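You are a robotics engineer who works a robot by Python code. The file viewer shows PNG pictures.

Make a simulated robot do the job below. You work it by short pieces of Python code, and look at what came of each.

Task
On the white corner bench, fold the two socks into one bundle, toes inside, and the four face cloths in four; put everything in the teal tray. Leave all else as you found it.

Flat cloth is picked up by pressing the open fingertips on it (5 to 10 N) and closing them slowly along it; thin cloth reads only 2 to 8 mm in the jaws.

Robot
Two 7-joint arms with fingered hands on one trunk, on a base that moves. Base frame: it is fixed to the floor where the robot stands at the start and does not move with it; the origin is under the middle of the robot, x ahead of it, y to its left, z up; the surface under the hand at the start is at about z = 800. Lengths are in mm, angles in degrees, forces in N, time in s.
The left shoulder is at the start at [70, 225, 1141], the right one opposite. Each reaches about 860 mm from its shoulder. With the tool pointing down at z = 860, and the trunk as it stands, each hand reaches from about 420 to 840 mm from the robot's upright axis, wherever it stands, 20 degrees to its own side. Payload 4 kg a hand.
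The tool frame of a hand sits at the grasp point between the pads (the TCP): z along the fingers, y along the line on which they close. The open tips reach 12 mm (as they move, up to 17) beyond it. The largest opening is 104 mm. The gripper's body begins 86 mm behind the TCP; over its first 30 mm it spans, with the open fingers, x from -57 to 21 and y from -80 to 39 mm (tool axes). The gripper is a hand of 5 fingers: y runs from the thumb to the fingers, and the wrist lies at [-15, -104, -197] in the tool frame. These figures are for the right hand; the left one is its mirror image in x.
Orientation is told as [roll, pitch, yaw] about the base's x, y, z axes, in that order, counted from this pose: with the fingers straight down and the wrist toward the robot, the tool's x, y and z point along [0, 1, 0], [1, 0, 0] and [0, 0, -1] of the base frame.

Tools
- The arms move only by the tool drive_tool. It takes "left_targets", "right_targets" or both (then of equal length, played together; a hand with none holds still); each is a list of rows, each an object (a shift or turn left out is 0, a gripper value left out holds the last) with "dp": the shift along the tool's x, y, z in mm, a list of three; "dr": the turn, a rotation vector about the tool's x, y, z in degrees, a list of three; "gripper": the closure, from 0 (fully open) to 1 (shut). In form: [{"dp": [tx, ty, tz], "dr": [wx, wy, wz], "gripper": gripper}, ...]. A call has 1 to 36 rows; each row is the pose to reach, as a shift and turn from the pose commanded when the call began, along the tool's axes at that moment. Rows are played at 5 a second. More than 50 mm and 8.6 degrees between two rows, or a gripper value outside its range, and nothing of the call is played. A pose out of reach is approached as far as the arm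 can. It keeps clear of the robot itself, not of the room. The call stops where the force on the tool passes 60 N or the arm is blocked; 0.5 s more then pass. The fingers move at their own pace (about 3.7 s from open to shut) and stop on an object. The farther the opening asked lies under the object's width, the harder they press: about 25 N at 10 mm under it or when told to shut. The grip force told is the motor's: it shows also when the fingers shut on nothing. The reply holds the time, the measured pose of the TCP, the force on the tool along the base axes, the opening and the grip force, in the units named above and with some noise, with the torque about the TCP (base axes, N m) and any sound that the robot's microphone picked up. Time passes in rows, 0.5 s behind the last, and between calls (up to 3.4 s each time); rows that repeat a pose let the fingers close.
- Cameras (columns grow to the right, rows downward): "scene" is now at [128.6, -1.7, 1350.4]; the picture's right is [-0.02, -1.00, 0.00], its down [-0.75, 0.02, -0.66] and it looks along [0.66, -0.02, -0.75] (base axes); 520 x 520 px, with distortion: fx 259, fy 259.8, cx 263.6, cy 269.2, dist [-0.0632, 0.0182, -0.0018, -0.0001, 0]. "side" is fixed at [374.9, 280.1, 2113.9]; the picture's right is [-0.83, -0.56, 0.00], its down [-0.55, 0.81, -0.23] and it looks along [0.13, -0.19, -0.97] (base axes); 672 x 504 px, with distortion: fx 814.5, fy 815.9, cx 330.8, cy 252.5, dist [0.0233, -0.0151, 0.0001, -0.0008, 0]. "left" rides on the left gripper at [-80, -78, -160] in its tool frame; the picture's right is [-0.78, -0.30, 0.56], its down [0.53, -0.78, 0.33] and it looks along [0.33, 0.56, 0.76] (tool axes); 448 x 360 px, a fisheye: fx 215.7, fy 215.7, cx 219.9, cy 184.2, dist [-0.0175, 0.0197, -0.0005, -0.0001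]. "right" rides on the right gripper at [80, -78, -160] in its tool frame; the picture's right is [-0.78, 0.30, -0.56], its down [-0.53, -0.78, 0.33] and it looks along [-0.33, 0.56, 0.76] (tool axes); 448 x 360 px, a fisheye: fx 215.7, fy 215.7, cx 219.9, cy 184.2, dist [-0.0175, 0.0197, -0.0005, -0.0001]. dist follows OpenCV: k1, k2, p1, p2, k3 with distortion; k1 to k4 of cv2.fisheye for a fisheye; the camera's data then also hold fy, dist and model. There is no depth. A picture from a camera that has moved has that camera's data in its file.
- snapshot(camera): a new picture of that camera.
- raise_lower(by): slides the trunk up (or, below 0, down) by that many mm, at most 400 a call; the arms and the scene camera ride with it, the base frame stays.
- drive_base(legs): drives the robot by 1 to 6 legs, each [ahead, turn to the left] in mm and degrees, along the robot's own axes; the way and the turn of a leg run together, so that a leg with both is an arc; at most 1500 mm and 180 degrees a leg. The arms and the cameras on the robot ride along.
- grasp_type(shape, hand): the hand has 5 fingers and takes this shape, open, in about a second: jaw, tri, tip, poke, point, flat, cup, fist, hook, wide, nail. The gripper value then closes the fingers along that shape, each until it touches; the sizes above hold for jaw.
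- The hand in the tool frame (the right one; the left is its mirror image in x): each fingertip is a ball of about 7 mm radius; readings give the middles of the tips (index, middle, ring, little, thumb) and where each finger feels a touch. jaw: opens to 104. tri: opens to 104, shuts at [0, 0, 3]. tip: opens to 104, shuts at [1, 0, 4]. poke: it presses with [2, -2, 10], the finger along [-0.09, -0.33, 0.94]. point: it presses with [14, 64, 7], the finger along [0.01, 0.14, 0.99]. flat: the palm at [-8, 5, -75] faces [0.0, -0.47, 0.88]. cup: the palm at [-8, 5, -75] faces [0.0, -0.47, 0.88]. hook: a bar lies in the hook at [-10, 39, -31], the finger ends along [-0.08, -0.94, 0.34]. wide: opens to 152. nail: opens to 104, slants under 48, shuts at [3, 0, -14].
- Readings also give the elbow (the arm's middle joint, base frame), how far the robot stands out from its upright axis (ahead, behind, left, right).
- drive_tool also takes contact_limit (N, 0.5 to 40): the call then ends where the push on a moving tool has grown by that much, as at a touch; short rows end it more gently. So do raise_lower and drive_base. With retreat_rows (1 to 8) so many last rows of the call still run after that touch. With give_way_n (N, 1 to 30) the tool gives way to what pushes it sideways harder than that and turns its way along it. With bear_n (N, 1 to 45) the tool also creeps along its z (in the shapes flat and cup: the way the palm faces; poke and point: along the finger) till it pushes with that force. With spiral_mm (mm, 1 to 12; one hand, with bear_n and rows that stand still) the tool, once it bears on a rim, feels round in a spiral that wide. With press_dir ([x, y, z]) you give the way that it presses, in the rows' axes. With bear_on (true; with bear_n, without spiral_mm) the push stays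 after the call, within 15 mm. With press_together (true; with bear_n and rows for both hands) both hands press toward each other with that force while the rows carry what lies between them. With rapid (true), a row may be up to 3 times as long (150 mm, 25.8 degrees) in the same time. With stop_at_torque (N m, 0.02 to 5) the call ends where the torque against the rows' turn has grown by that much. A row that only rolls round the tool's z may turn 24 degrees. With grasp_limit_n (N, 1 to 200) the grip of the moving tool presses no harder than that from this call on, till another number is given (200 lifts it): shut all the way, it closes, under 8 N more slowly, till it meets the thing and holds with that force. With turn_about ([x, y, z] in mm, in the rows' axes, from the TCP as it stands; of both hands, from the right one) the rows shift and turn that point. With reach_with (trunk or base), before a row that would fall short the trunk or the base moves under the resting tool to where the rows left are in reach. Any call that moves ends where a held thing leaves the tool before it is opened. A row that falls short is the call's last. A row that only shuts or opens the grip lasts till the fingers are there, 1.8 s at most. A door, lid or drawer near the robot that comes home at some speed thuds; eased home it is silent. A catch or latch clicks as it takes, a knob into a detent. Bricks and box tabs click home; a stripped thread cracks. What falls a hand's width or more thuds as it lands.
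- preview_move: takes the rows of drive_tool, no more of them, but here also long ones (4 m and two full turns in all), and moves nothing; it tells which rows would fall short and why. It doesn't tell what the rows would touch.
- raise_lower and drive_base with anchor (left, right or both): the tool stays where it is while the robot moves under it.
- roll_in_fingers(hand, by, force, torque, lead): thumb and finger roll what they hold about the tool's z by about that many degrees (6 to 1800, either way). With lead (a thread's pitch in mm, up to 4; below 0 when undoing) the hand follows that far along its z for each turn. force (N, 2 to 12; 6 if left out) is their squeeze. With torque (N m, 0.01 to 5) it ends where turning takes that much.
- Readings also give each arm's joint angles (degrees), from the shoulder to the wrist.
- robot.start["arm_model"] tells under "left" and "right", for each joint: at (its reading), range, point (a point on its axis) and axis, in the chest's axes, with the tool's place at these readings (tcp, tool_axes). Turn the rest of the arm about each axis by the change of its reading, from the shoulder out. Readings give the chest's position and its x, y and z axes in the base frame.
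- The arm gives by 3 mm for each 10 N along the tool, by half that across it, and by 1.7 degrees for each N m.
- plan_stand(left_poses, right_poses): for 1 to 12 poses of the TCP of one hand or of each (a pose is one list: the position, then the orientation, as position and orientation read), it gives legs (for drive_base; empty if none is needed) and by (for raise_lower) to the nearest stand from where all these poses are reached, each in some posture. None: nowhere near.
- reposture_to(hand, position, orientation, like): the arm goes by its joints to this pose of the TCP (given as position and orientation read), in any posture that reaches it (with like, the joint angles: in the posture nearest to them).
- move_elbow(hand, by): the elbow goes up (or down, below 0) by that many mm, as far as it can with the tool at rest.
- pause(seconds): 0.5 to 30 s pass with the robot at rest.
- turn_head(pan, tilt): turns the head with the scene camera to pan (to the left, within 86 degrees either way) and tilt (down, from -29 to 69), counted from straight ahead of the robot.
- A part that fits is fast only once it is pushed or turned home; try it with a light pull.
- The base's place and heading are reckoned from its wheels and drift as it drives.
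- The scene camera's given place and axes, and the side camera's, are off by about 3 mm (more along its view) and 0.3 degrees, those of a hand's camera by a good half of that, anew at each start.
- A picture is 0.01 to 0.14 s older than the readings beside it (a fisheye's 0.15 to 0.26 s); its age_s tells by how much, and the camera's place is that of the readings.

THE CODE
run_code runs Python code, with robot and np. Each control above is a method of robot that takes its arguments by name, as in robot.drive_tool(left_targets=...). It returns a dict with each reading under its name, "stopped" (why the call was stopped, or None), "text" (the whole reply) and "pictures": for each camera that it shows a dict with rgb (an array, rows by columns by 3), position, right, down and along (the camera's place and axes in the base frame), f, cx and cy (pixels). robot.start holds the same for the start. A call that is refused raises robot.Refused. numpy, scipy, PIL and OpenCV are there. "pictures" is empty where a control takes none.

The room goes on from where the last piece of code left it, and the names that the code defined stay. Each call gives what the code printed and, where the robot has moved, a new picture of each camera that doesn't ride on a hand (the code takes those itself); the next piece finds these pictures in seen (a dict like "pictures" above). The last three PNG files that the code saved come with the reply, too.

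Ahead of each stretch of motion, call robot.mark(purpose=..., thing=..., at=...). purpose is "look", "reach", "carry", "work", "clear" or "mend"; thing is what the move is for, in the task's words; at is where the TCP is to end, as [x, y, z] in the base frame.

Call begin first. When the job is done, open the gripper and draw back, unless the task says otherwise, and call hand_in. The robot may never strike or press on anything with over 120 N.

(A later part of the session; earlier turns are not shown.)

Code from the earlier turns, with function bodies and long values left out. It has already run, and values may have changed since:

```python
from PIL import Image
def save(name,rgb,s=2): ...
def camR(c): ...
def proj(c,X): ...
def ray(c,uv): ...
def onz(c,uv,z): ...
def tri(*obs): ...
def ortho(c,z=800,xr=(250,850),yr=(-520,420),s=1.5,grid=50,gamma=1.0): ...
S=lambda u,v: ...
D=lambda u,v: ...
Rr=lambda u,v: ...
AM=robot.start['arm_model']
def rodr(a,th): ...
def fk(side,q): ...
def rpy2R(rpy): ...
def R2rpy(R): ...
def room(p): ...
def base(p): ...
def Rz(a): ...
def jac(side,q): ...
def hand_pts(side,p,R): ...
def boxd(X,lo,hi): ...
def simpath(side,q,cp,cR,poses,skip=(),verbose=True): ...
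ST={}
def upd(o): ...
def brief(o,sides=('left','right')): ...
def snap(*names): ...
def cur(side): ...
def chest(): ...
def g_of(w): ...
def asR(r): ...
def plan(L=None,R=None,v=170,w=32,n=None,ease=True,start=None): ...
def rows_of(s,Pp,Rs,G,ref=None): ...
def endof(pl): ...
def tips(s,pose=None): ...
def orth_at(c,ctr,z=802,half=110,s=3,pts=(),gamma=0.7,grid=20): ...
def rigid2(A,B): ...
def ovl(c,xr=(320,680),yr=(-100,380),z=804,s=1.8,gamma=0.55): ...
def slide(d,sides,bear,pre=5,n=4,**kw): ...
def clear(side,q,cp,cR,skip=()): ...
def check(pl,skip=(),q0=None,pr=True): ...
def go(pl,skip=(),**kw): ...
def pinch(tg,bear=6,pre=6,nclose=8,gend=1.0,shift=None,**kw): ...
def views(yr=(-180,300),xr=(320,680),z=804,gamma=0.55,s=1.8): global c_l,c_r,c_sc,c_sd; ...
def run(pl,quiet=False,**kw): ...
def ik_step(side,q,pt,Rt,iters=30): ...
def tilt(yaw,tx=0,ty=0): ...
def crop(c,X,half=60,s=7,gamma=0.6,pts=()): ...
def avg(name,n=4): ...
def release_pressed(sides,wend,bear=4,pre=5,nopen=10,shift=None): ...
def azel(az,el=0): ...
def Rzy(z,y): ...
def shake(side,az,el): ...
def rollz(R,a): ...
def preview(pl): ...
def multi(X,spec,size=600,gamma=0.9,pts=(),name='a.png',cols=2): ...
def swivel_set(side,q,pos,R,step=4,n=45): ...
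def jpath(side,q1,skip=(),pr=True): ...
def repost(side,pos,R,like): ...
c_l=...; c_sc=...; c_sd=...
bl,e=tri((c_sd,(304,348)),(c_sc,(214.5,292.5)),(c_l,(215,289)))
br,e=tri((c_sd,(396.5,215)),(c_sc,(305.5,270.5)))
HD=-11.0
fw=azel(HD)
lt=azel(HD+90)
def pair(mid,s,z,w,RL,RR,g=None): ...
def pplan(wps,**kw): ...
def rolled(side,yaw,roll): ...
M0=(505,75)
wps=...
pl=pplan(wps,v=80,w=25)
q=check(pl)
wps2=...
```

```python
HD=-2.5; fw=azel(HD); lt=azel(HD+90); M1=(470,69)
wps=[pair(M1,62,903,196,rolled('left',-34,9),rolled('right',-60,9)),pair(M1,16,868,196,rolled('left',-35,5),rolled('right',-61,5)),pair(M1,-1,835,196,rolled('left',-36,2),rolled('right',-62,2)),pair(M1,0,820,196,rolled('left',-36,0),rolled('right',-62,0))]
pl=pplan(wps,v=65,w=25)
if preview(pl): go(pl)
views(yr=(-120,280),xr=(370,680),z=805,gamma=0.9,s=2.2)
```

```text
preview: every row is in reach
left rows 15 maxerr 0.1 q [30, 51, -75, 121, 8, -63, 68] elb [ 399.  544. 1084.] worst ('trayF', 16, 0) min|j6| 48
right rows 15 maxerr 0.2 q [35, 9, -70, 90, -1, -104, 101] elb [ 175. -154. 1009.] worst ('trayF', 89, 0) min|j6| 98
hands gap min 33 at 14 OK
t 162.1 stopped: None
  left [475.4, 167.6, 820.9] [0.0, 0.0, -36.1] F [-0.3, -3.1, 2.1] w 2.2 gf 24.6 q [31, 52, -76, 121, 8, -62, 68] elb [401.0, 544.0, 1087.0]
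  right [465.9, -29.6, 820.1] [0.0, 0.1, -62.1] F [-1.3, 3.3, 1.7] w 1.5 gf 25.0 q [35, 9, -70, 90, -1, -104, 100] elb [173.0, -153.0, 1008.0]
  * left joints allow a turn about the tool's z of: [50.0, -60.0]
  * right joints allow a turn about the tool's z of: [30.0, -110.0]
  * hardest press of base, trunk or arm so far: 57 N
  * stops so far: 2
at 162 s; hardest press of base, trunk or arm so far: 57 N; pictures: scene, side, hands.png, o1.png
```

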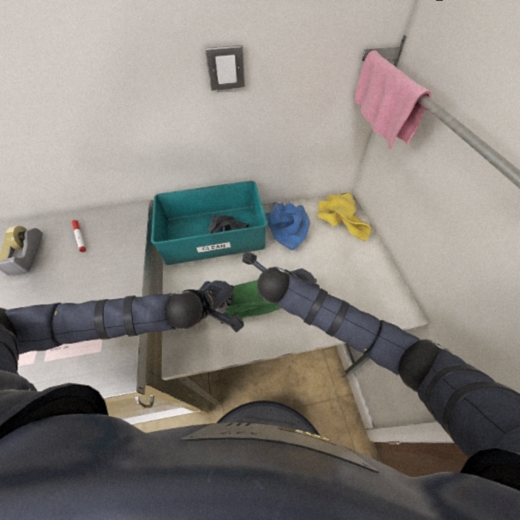

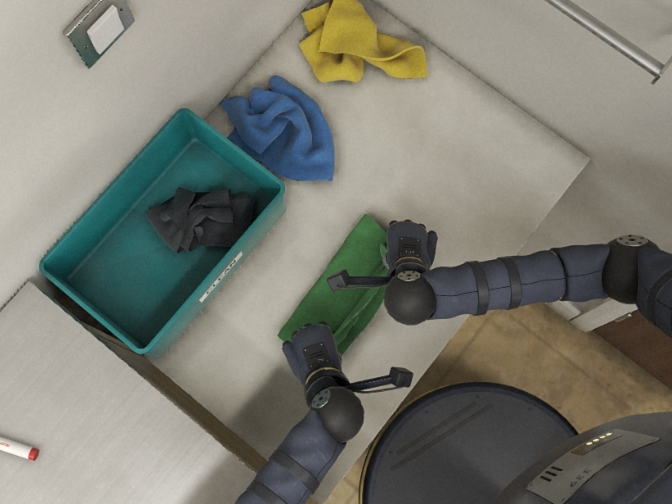

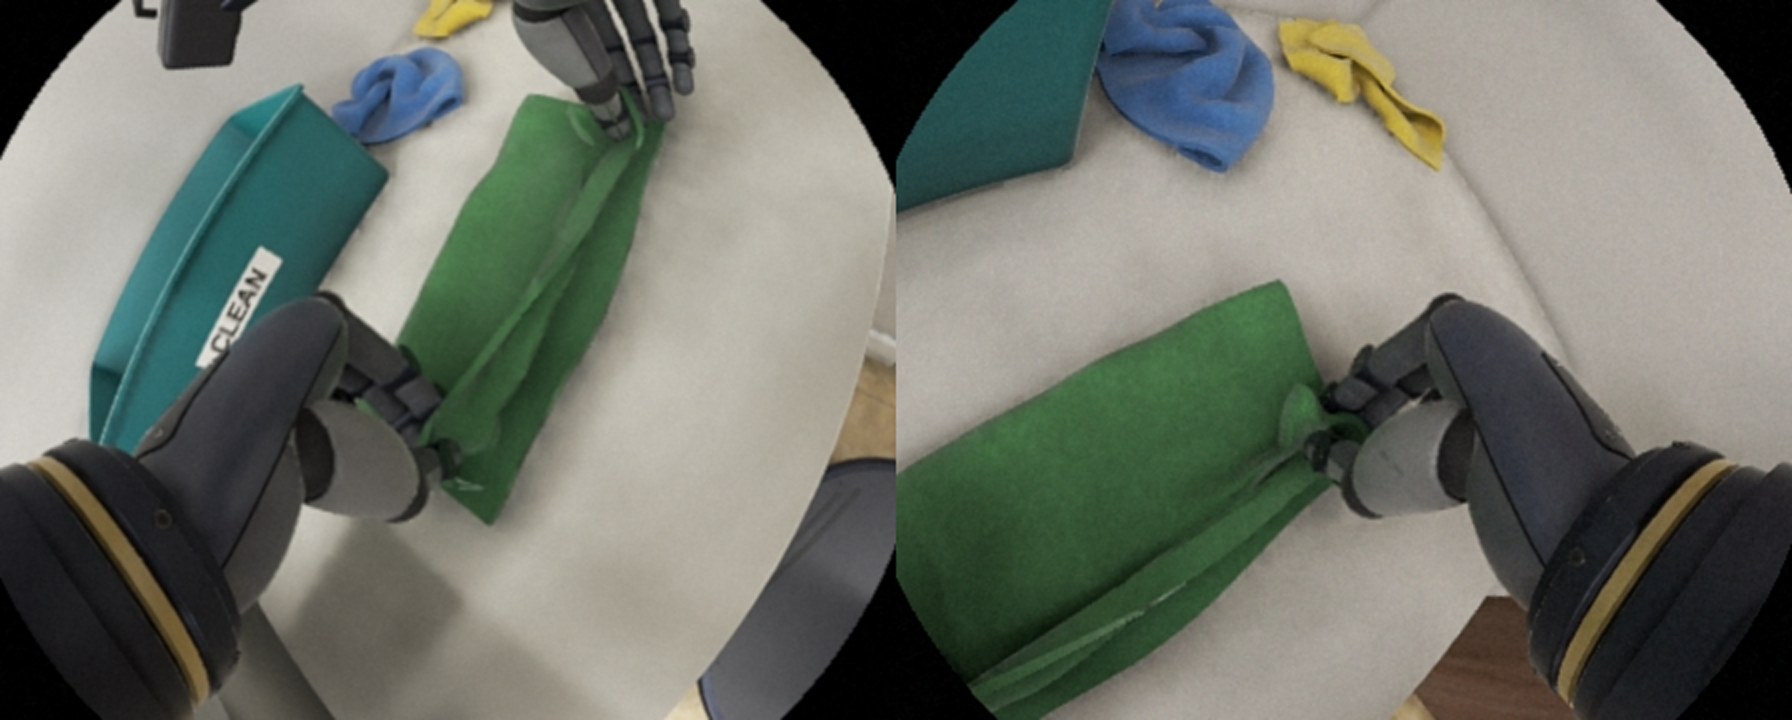

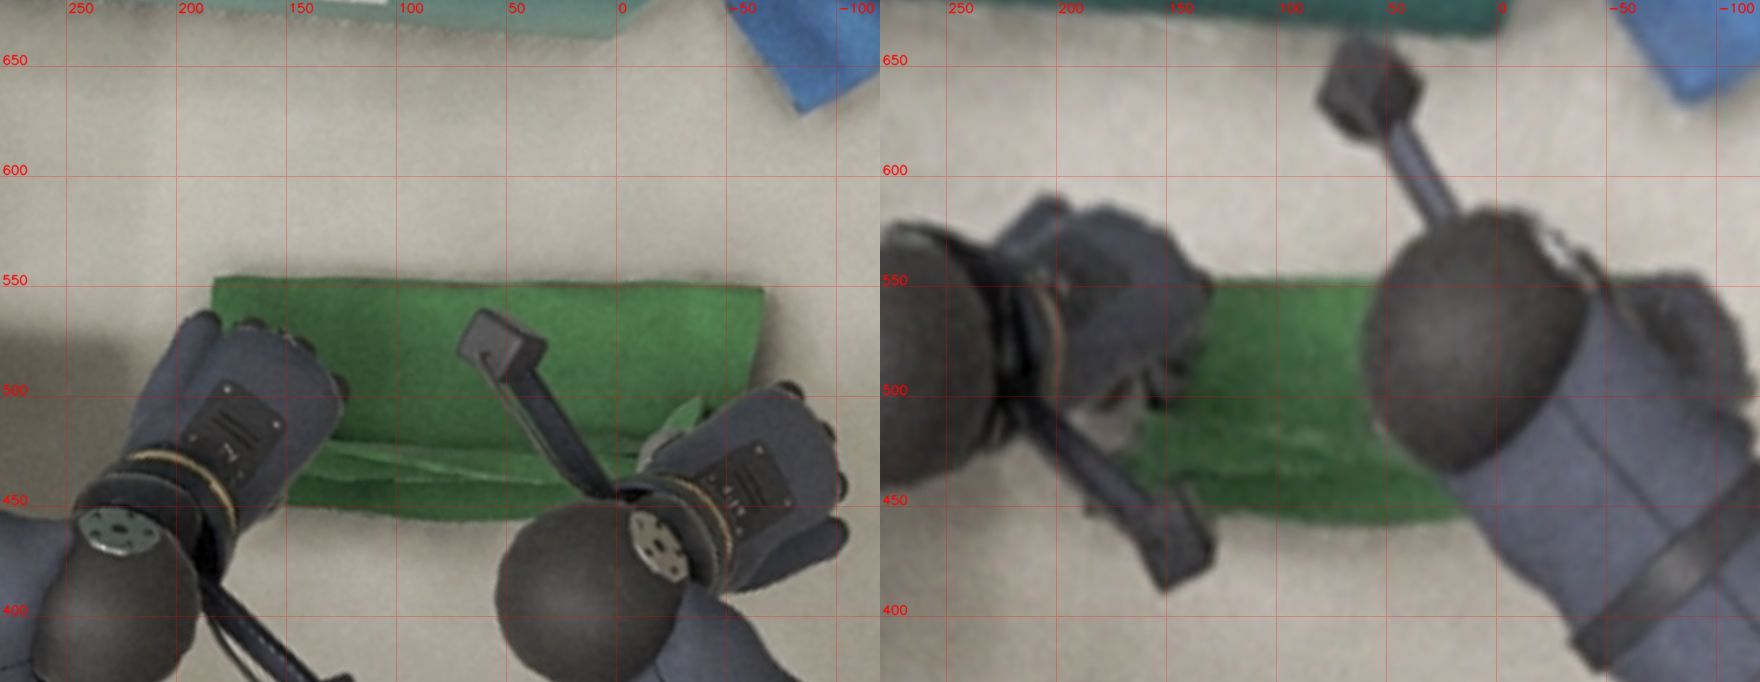

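```python
pL,_=cur('left');pR,_=cur('right')
robot.mark(purpose='clear',thing='green face cloth',at=[500,190,890])
pl=plan(L=[(pL+[-2,1,1],None,g_of(12)),(pL+[-6,3,3],None,g_of(26)),(pL+[-8,6,35],-42),([495,185,900],-75,g_of(55))],
        R=[(pR+[-2,-2,2],None,g_of(12)),(pR+[-6,-5,4],None,g_of(26)),(pR+[-8,-12,36],-58),([455,-130,895],-35)],v=120)
go(pl)
views(yr=(-120,280),xr=(370,680),z=806,gamma=0.9,s=2.2)
```

```text
left rows 12 maxerr 0.1 q [53, 66, -83, 122, 55, -39, 12] elb [ 427.  583. 1184.] worst ('counter', 83, 0) min|j6| 39
right rows 12 maxerr 0.2 q [41, 33, -65, 111, 15, -88, 75] elb [ 119. -275. 1063.] worst ('wallR', -12, 11) min|j6| 88
hands gap min 35 at 0 NOT OK
Traceback (most recent call last):
  File "code53", line 6, in <module>
    go(pl)
    ~~^^^^
  File "code19", line 37, in go
    if not r['ok']: raise RuntimeError('clearance check failed; nothing moved')
                    ^^^^^^^^^^^^^^^^^^^^^^^^^^^^^^^^^^^^^^^^^^^^^^^^^^^^^^^^^^^
RuntimeError: clearance check failed; nothing moved
at 162 s; hardest press of base, trunk or arm so far: 57 N; pictures: none, as the robot has not moved
```

```python
def pick_sol(side,pos,R,seed=None,zel=None,skip=(),minclear=30,j2min=None):
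    seed=ST[side+'_joint angles'] if seed is None else seed
    sols=swivel_set(side,seed,pos,R); rg=np.array(AM[side]['range']); best=None
    for q in sols:
        if q[1]<(np.interp(q[0],[-25,20,35,40,60],[15,12,8,5,-4]) if j2min is None else j2min): continue
        if abs(q[5])>110 or abs(q[6])>168 or abs(q[4])>160 or q[3]>143: continue
        c=clear(side,q,*chest(),skip); cost=abs(c[2][2]-zel) if zel else c[2][2]
        if c[1]<minclear: cost+=20*(minclear-c[1])
        if best is None or cost<best[0]: best=(cost,q,c)
    print('sol',best[1].round().astype(int).tolist(),best[2]); return best[1]
pl=plan(L=[(pL+[-2,1,1],None,g_of(12)),(pL+[-6,3,3],None,g_of(26)),(pL+[-8,6,35],-42),([490,195,895],-70,g_of(50))],
        R=[(pR+[-2,-2,2],None,g_of(12)),(pR+[-6,-5,4],None,g_of(26)),(pR+[-8,-10,36],-60),([462,-55,890],-55)],v=120)
go(pl)
Rp=rpy2R([0,0,-25]); Pp_=[470,-150,915]
q1=pick_sol('right',Pp_,Rp)
if jpath('right',q1): repost('right',Pp_,Rp,q1)
views(yr=(-120,280),xr=(370,680),z=806,gamma=0.9,s=2.2)
```

```text
left rows 11 maxerr 0.2 q [50, 67, -82, 124, 48, -40, 21] elb [ 418.  591. 1182.] worst ('counter', 83, 0) min|j6| 40
right rows 11 maxerr 0.1 q [39, 15, -67, 103, 5, -108, 92] elb [ 174. -193. 1028.] worst ('wallR', 73, 10) min|j6| 104
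hands gap min 35 at 0 OK
t 164.7 stopped: None
  left [489.8, 195.7, 893.1] [0.3, -0.2, -69.9] F [-1.4, 0.8, -1.2] w 47.7 gf 0.1 q [48, 67, -81, 124, 47, -40, 21] elb [416.0, 593.0, 1179.0]
  right [462.0, -56.3, 890.3] [0.1, -0.1, -55.5] F [-0.2, 0.5, -0.7] w 24.1 gf 0.1 q [39, 16, -67, 104, 5, -109, 92] elb [173.9, -194.0, 1028.0]
  * left joints allow a turn about the tool's z of: [210.0, -90.0]
  * right joints allow a turn about the tool's z of: [10.0, -260.0]
  * hardest press of base, trunk or arm so far: 57 N
  * stops so far: 2
sol [19, 13, -26, 110, 3, -88, 29] ('wallR', 104, array([  94., -156.,  973.]))
jpath worst ('wallR', 72, np.float64(0.0)) gap 102 tcp [[462.0, -57.0, 891.0], [468.0, -57.0, 898.0], [474.0, -67.0, 905.0], [477.0, -86.0, 910.0], [476.0, -114.0, 914.0], [470.0, -150.0, 915.0]]
t 166.5 stopped: None
  right [469.7, -150.8, 914.4] [-0.1, 0.1, -25.1] F [-0.3, 0.7, -0.4] w 24.1 gf 0.1 q [19, 13, -25, 110, 3, -88, 29] elb [94.0, -153.0, 972.0]
  * hardest press of base, trunk or arm so far: 57 N
  * stops so far: 2
at 166 s; hardest press of base, trunk or arm so far: 57 N; pictures: scene, side, hands.png, o1.png
```

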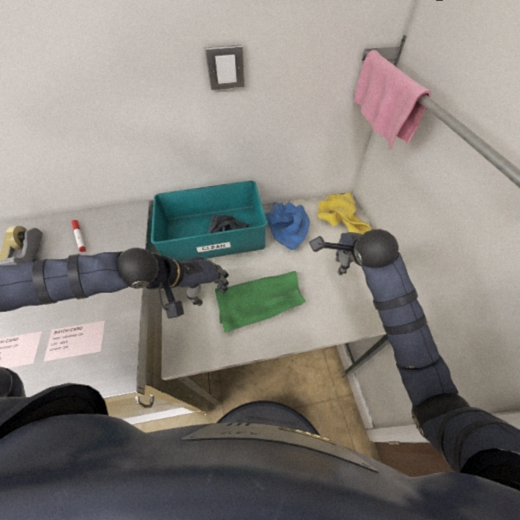

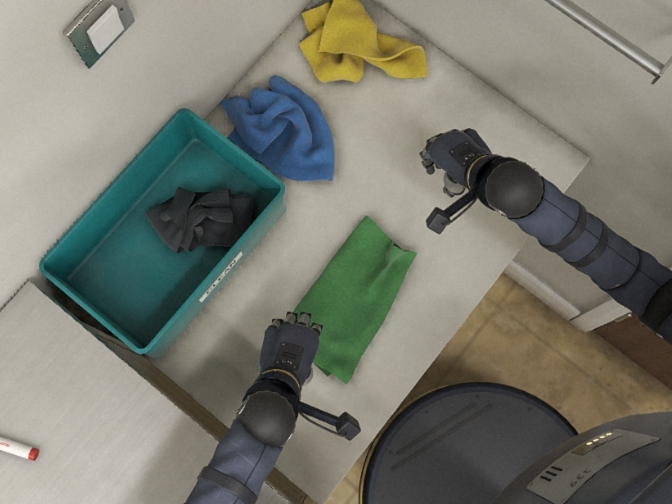

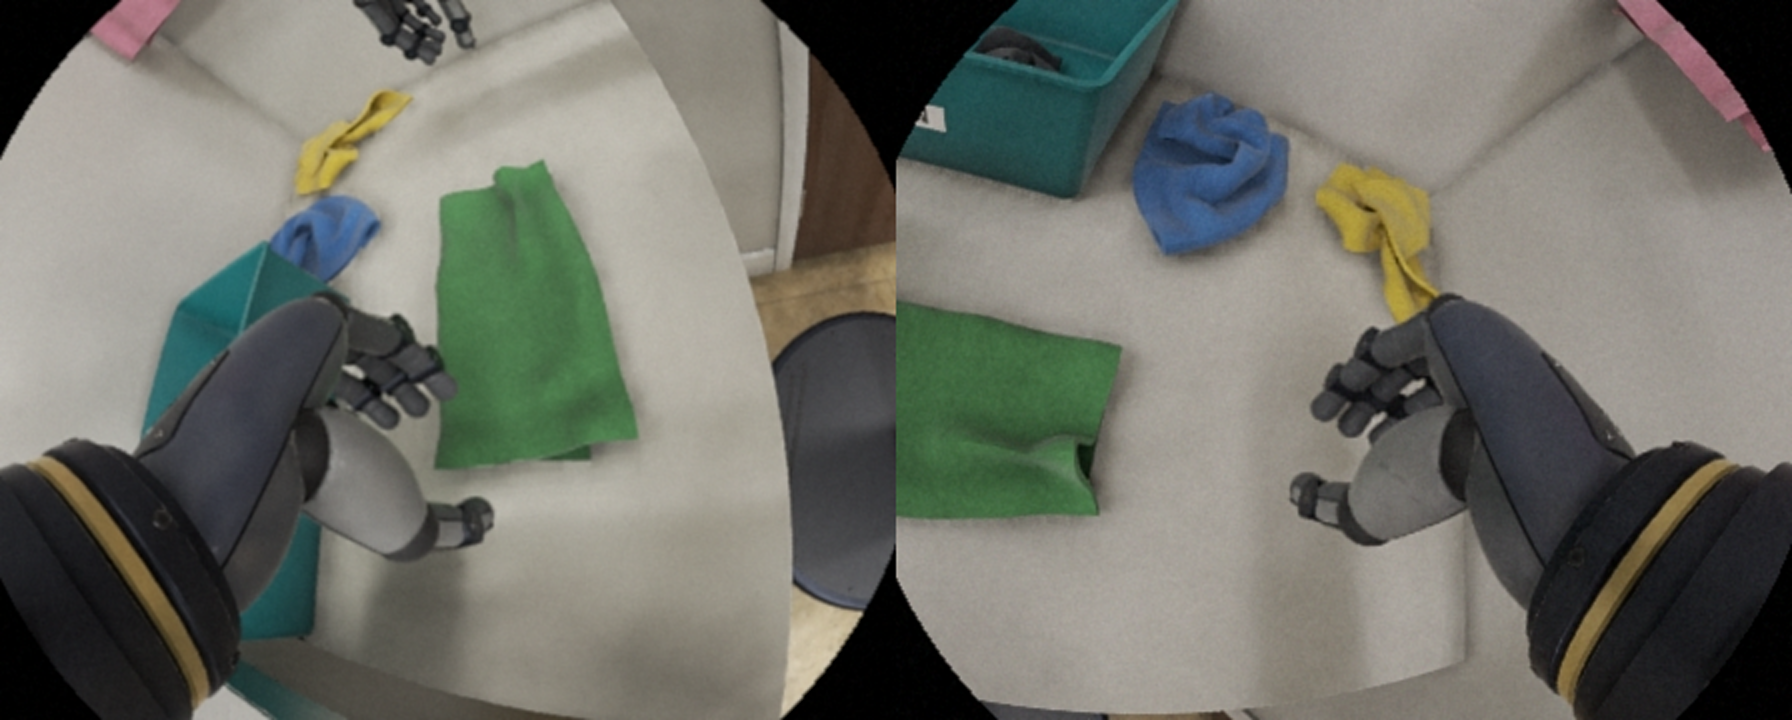

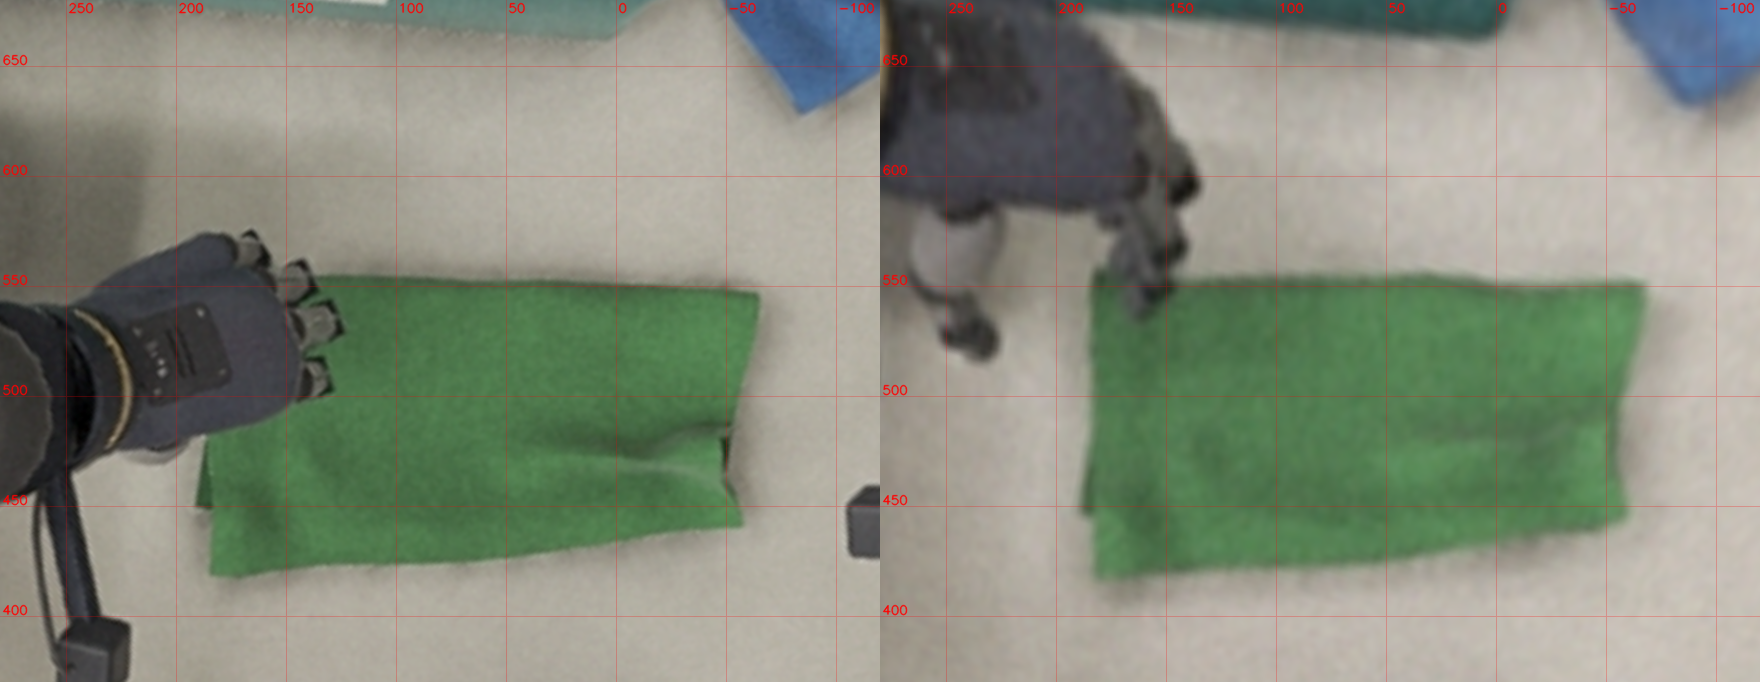

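```python
c_l,c_r,c_sd,c_sc=avg('left',3),avg('right',3),avg('side',3),avg('scene',3)
multi([470,-45,808],[(c_r,35),(c_sd,30),(c_l,25),(c_sc,20)],size=600,gamma=0.7)
print(tri((c_r,(90,218)),(c_l,(249.5,84))), tri((c_r,(101,257.5)),(c_l,(272,80)),(c_sd,(417,252))))
```

```text
(array([476.9, -43.6, 832. ]), [2.0, 1.3]) (array([440.2, -58.9, 808.6]), [1.6, 0.4, 0.7])
at 166 s; hardest press of base, trunk or arm so far: 57 N; pictures: a.png
```

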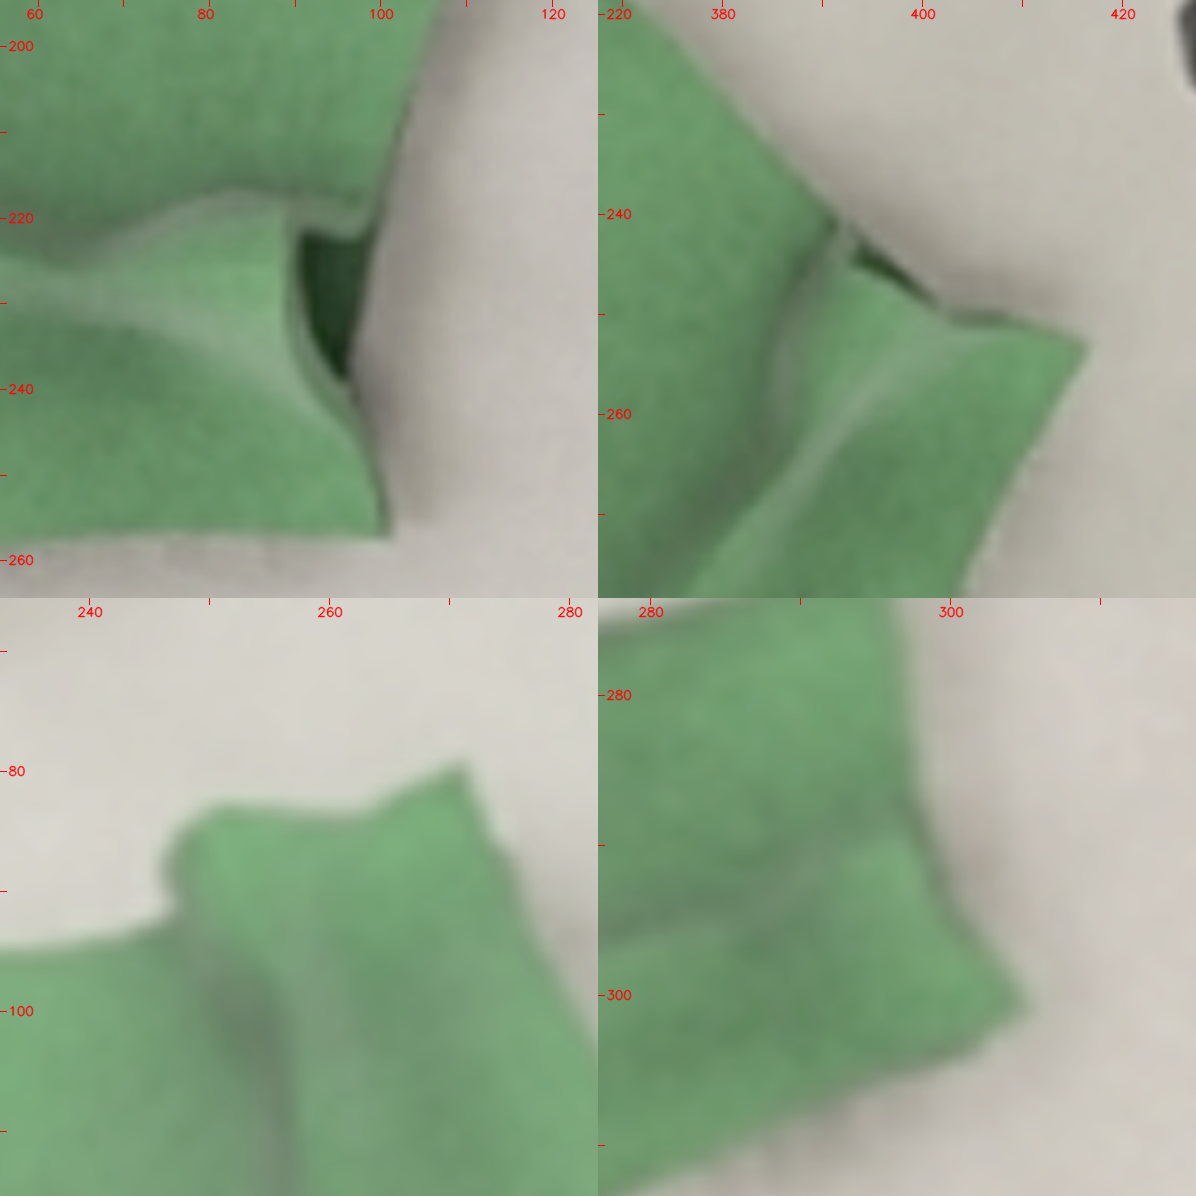

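```python
robot.mark(purpose='mend',thing='green face cloth, first fold',at=[435,168,813])
go(plan(L=[([445,175,860],tilt(-52,-2),g_of(26)),([434,169,826],tilt(-45,-3),g_of(20))],R=[([470,-60,870],-10,g_of(30)),([471,-34,818],-5,g_of(30))],v=120))
o=pinch({'left':[434,169,820]},bear=6,pre=5,nclose=6,shift={'left':8})
p,R=cur('right'); o=go(plan(R=[(p,R,1.0)],n=7,ease=False))
views(yr=(-120,280),xr=(370,680),z=806,gamma=0.9,s=2.2)
```

```text
left rows 9 maxerr 0.1 q [26, 54, -76, 126, 1, -58, 65] elb [ 385.  563. 1088.] worst ('counter', 79, 8) min|j6| 40
right rows 9 maxerr 0.1 q [13, 10, -38, 101, 3, -70, 22] elb [  71. -122.  958.] worst ('wallR', 109, 0) min|j6| 70
hands gap min 88 at 8 OK
t 168.7 stopped: None
  left [433.4, 170.1, 825.9] [0.0, -2.7, -44.9] F [0.1, 1.0, 0.0] w 19.6 gf 0.1 q [26, 54, -76, 126, 1, -58, 65] elb [386.0, 562.0, 1089.0]
  right [471.7, -33.0, 819.4] [-0.1, 0.0, -4.9] F [0.0, -1.2, 2.5] w 28.1 gf 0.1 q [15, 12, -41, 101, 4, -70, 25] elb [76.0, -135.0, 962.0]
  * left joints allow a turn about the tool's z of: [60.0, -100.0]
  * right joints allow a turn about the tool's z of: [50.0, -200.0]
  * hardest press of base, trunk or arm so far: 57 N
  * stops so far: 2
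t 171.9 stopped: None
  left [440.1, 161.7, 813.7] [0.1, -3.0, -45.1] F [-0.4, 1.6, 6.7] w 3.0 gf 25.3 q [26, 52, -76, 123, 1, -57, 65] elb [386.0, 554.0, 1080.0]
  * left joints allow a turn about the tool's z of: [60.0, -110.0]
  * hardest press of base, trunk or arm so far: 57 N
  * stops so far: 2
right rows 7 maxerr 0.0 q [15, 12, -41, 101, 4, -70, 25] elb [  75. -135.  962.] worst ('wallR', 124, 0) min|j6| 70
hands gap min 83 at 0 OK
t 174.2 stopped: None
  right [470.8, -33.0, 819.0] [-0.1, 0.0, -5.0] F [0.0, -0.8, 2.0] w 9.6 gf 25.0 q [15, 12, -41, 101, 4, -70, 25] elb [76.0, -135.0, 962.0]
  * left_mean force: [-0.36, 1.46, 6.28]
  * right_mean force: [0.22, -0.86, 2.08]
  * right joints allow a turn about the tool's z of: [50.0, -200.0]
  * hardest press of base, trunk or arm so far: 57 N
  * stops so far: 2
at 174 s; hardest press of base, trunk or arm so far: 57 N; pictures: scene, side, hands.png, o1.png
```

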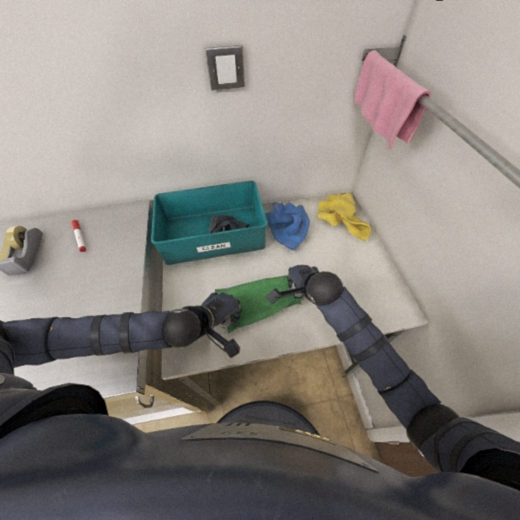

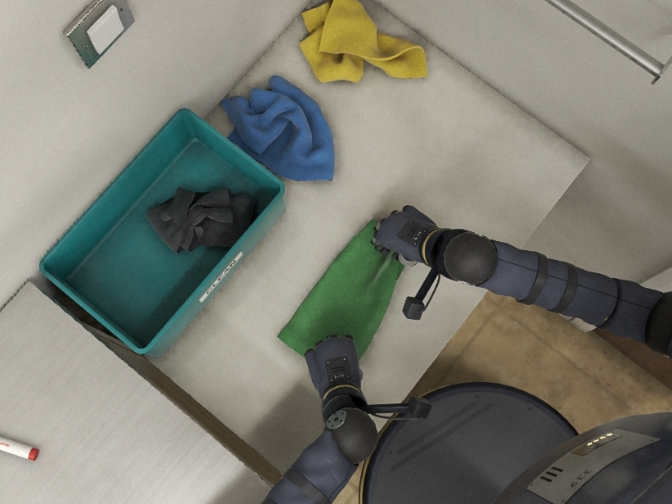

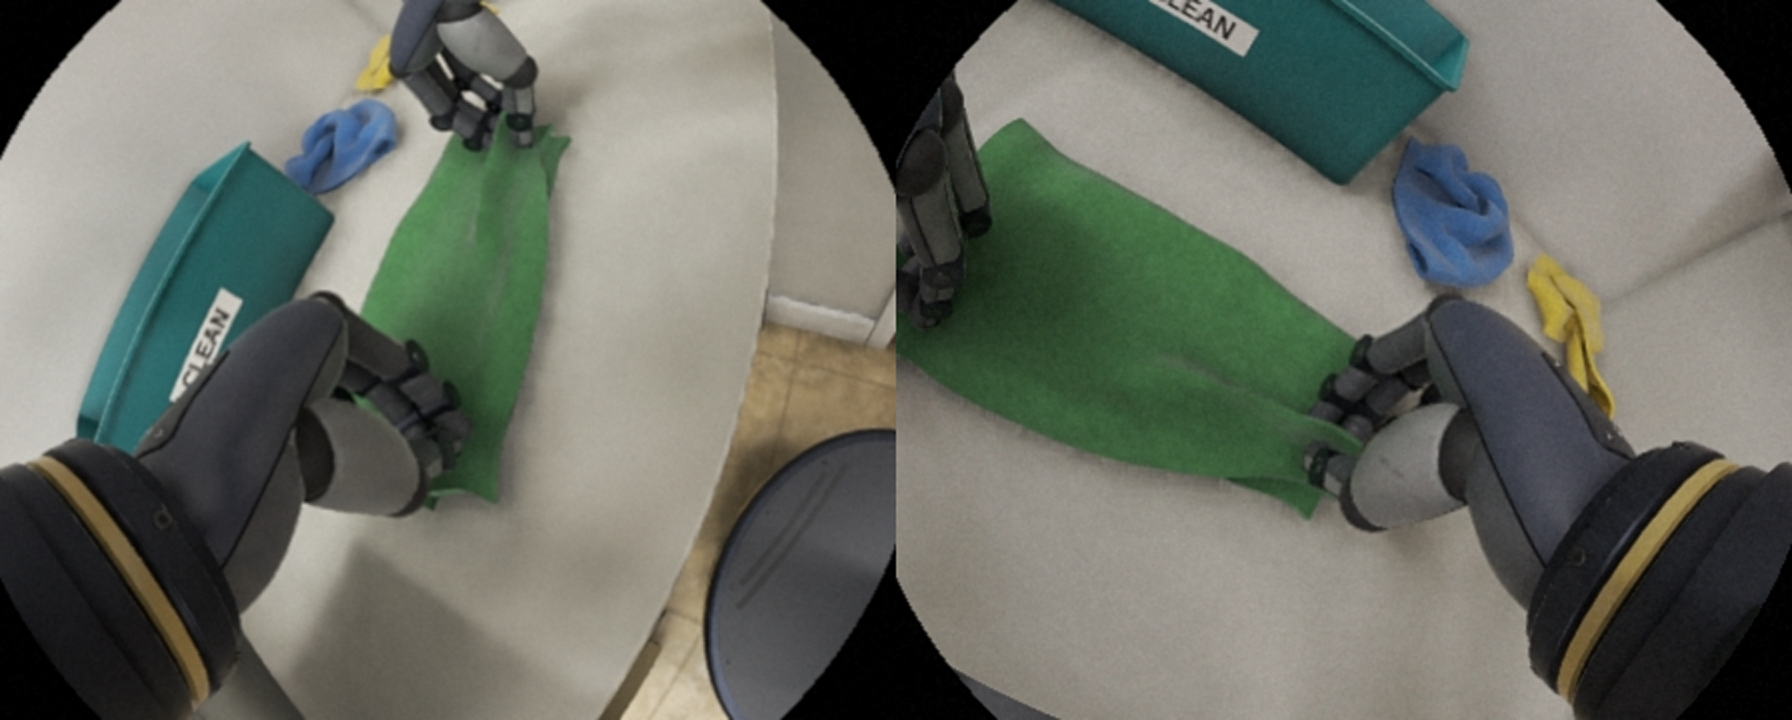

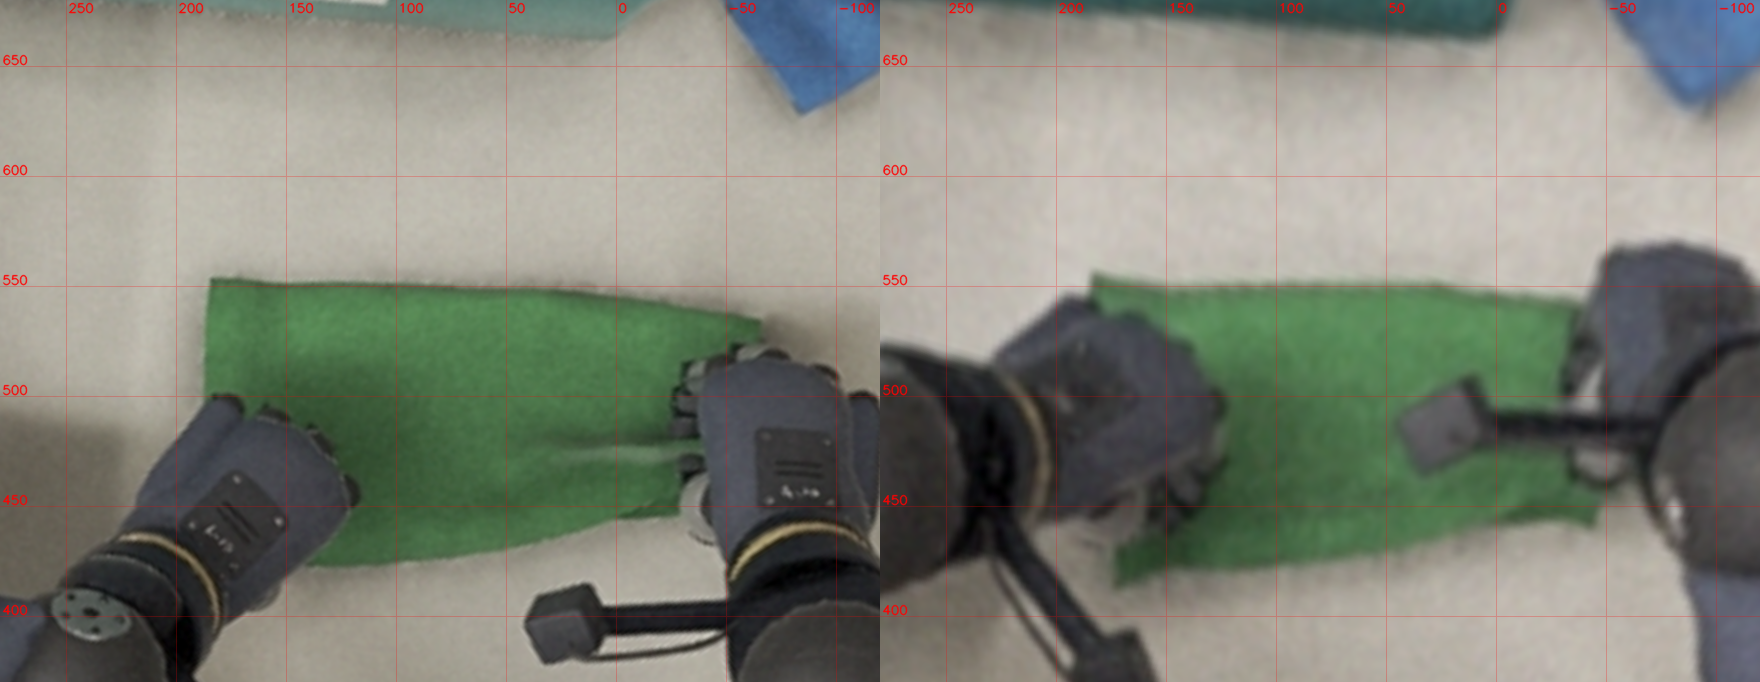

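```python
go(plan(L=[([444,161,845],tilt(-45,-2))],R=[([478,-33,840],)],v=50))
views(yr=(-120,280),xr=(370,680),z=806,gamma=0.9,s=2.2)
print(ST['left_fingertips'])
```

```text
left rows 5 maxerr 0.2 q [29, 54, -75, 127, 7, -61, 62] elb [ 395.  556. 1093.] worst ('counter', 73, 0) min|j6| 57
right rows 5 maxerr 0.0 q [17, 11, -41, 102, 5, -73, 25] elb [  86. -135.  965.] worst ('wallR', 124, 0) min|j6| 70
hands gap min 81 at 4 OK
t 175.2 stopped: stopped in row 3 (left hand): the held thing left the tool; the commanded pose is now the measured one
  left [441.8, 162.2, 827.4] [-0.1, -2.3, -45.0] F [0.6, 0.0, -1.5] w 0.0 gf 2.0 q [27, 53, -76, 125, 4, -58, 63] elb [390.0, 556.0, 1086.0]
  right [475.0, -32.7, 829.2] [-0.1, 0.1, -5.0] F [-0.6, -0.8, -1.4] w 5.5 gf 24.9 q [16, 12, -41, 102, 4, -72, 25] elb [81.0, -135.0, 963.0]
  * left joints allow a turn about the tool's z of: [60.0, -100.0]
  * right joints allow a turn about the tool's z of: [50.0, -200.0]
  * hardest press of base, trunk or arm so far: 57 N
  * stops so far: 2
  * stopped in row 3 (left hand): the held thing left the tool; the commanded pose is now the measured one
Traceback (most recent call last):
  File "code57", line 2, in <module>
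    go(plan(L=[([444,161,845],tilt(-45,-2))],R=[([478,-33,840],)],v=50))
    ~~^^^^^^^^^^^^^^^^^^^^^^^^^^^^^^^^^^^^^^^^^^^^^^^^^^^^^^^^^^^^^^^^^^
  File "code19", line 39, in go
    if o['stopped'] and not kw.get('contact_limit'): raise RuntimeError('stopped: '+o['stopped'])
                                                     ^^^^^^^^^^^^^^^^^^^^^^^^^^^^^^^^^^^^^^^^^^^^
RuntimeError: stopped: stopped in row 3 (left hand): the held thing left the tool; the commanded pose is now the measured one
at 175 s; hardest press of base, trunk or arm so far: 57 N; pictures: scene, side
```

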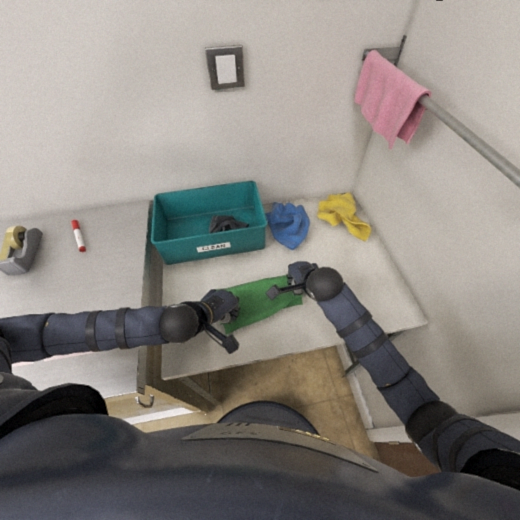

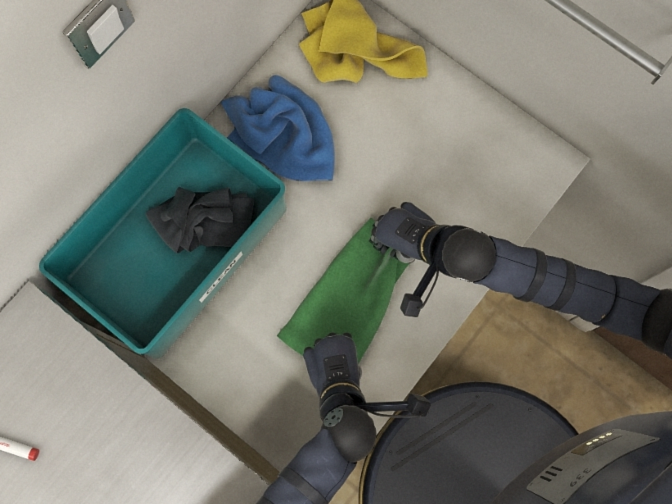

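```python
c_l,c_r,c_sd,c_sc=avg('left',3),avg('right',3),avg('side',3),avg('scene',3)
Image.fromarray(np.hstack([orth_at(c_l,(450,150),z=804,half=70,s=4.5,gamma=0.8,pts=tips('left')),orth_at(c_sc,(450,150),z=804,half=70,s=4.5,gamma=0.8),orth_at(c_sd,(450,150),z=804,half=70,s=4.5,gamma=0.8)])).save('a.png')
save('hands.png',np.hstack([c_l['rgb'],c_r['rgb']]),2)
```

```text
at 178 s; hardest press of base, trunk or arm so far: 57 N; pictures: a.png, hands.png
```

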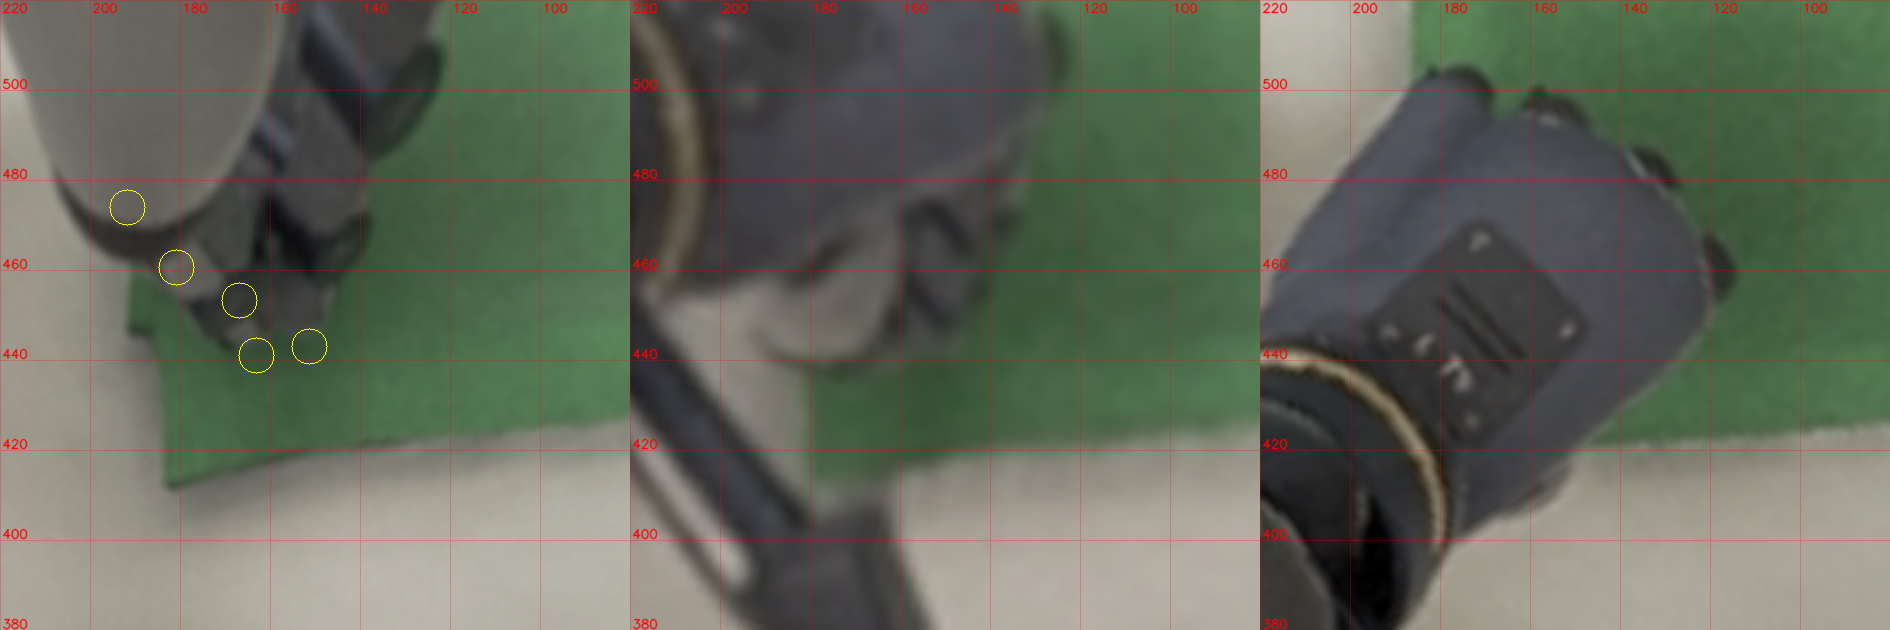

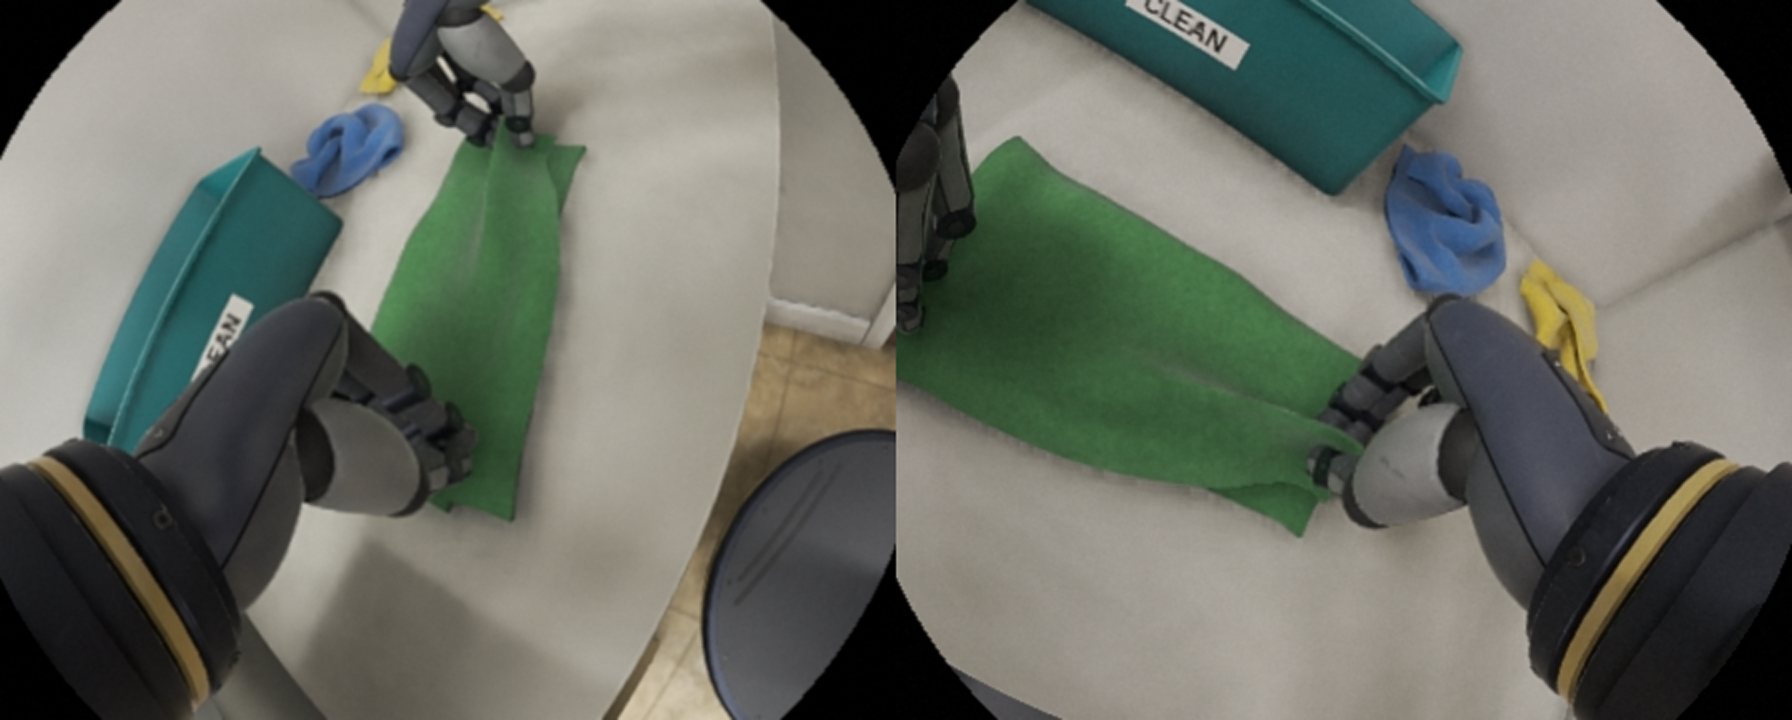

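```python
robot.mark(purpose='mend',thing='green face cloth, first fold',at=[430,149,813])
go(plan(L=[([433,152,834],-80,g_of(38)),([430,149,826],-90,g_of(42))],v=100,w=36))
o=pinch({'left':[430,149,819]},bear=7,pre=5,nclose=9,shift={'left':14})
print(o['left_fingertips'])
views(yr=(-120,280),xr=(370,680),z=806,gamma=0.9,s=2.2)
```

```text
left rows 9 maxerr 0.1 q [53, 55, -96, 116, 48, -32, 7] elb [ 448.  538. 1149.] worst ('counter', 83, 0) min|j6| 32
hands gap min 69 at 6 OK
t 180.3 stopped: None
  left [430.4, 148.7, 825.6] [0.2, -0.2, -89.8] F [1.0, 1.0, 0.9] w 41.8 gf 0.1 q [52, 55, -95, 116, 48, -32, 6] elb [445.0, 539.0, 1145.0]
  * left joints allow a turn about the tool's z of: [220.0, -140.0]
  * hardest press of base, trunk or arm so far: 57 N
  * stops so far: 2
t 184.2 stopped: None
  left [429.4, 134.7, 814.1] [0.3, -0.3, -89.9] F [1.1, 2.1, 7.4] w 8.1 gf 24.8 q [50, 52, -94, 114, 47, -32, 7] elb [447.0, 526.0, 1133.0]
  * left joints allow a turn about the tool's z of: [170.0, -140.0]
  * hardest press of base, trunk or arm so far: 57 N
  * stops so far: 2
[[-5.3, 10.0, 2.6], [11.9, 10.0, 3.7], [28.3, 6.6, 1.6], [42.2, 8.5, -12.2], [-1.0, -5.3, -0.1]]
at 184 s; hardest press of base, trunk or arm so far: 57 N; pictures: scene, side, hands.png, o1.png
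```

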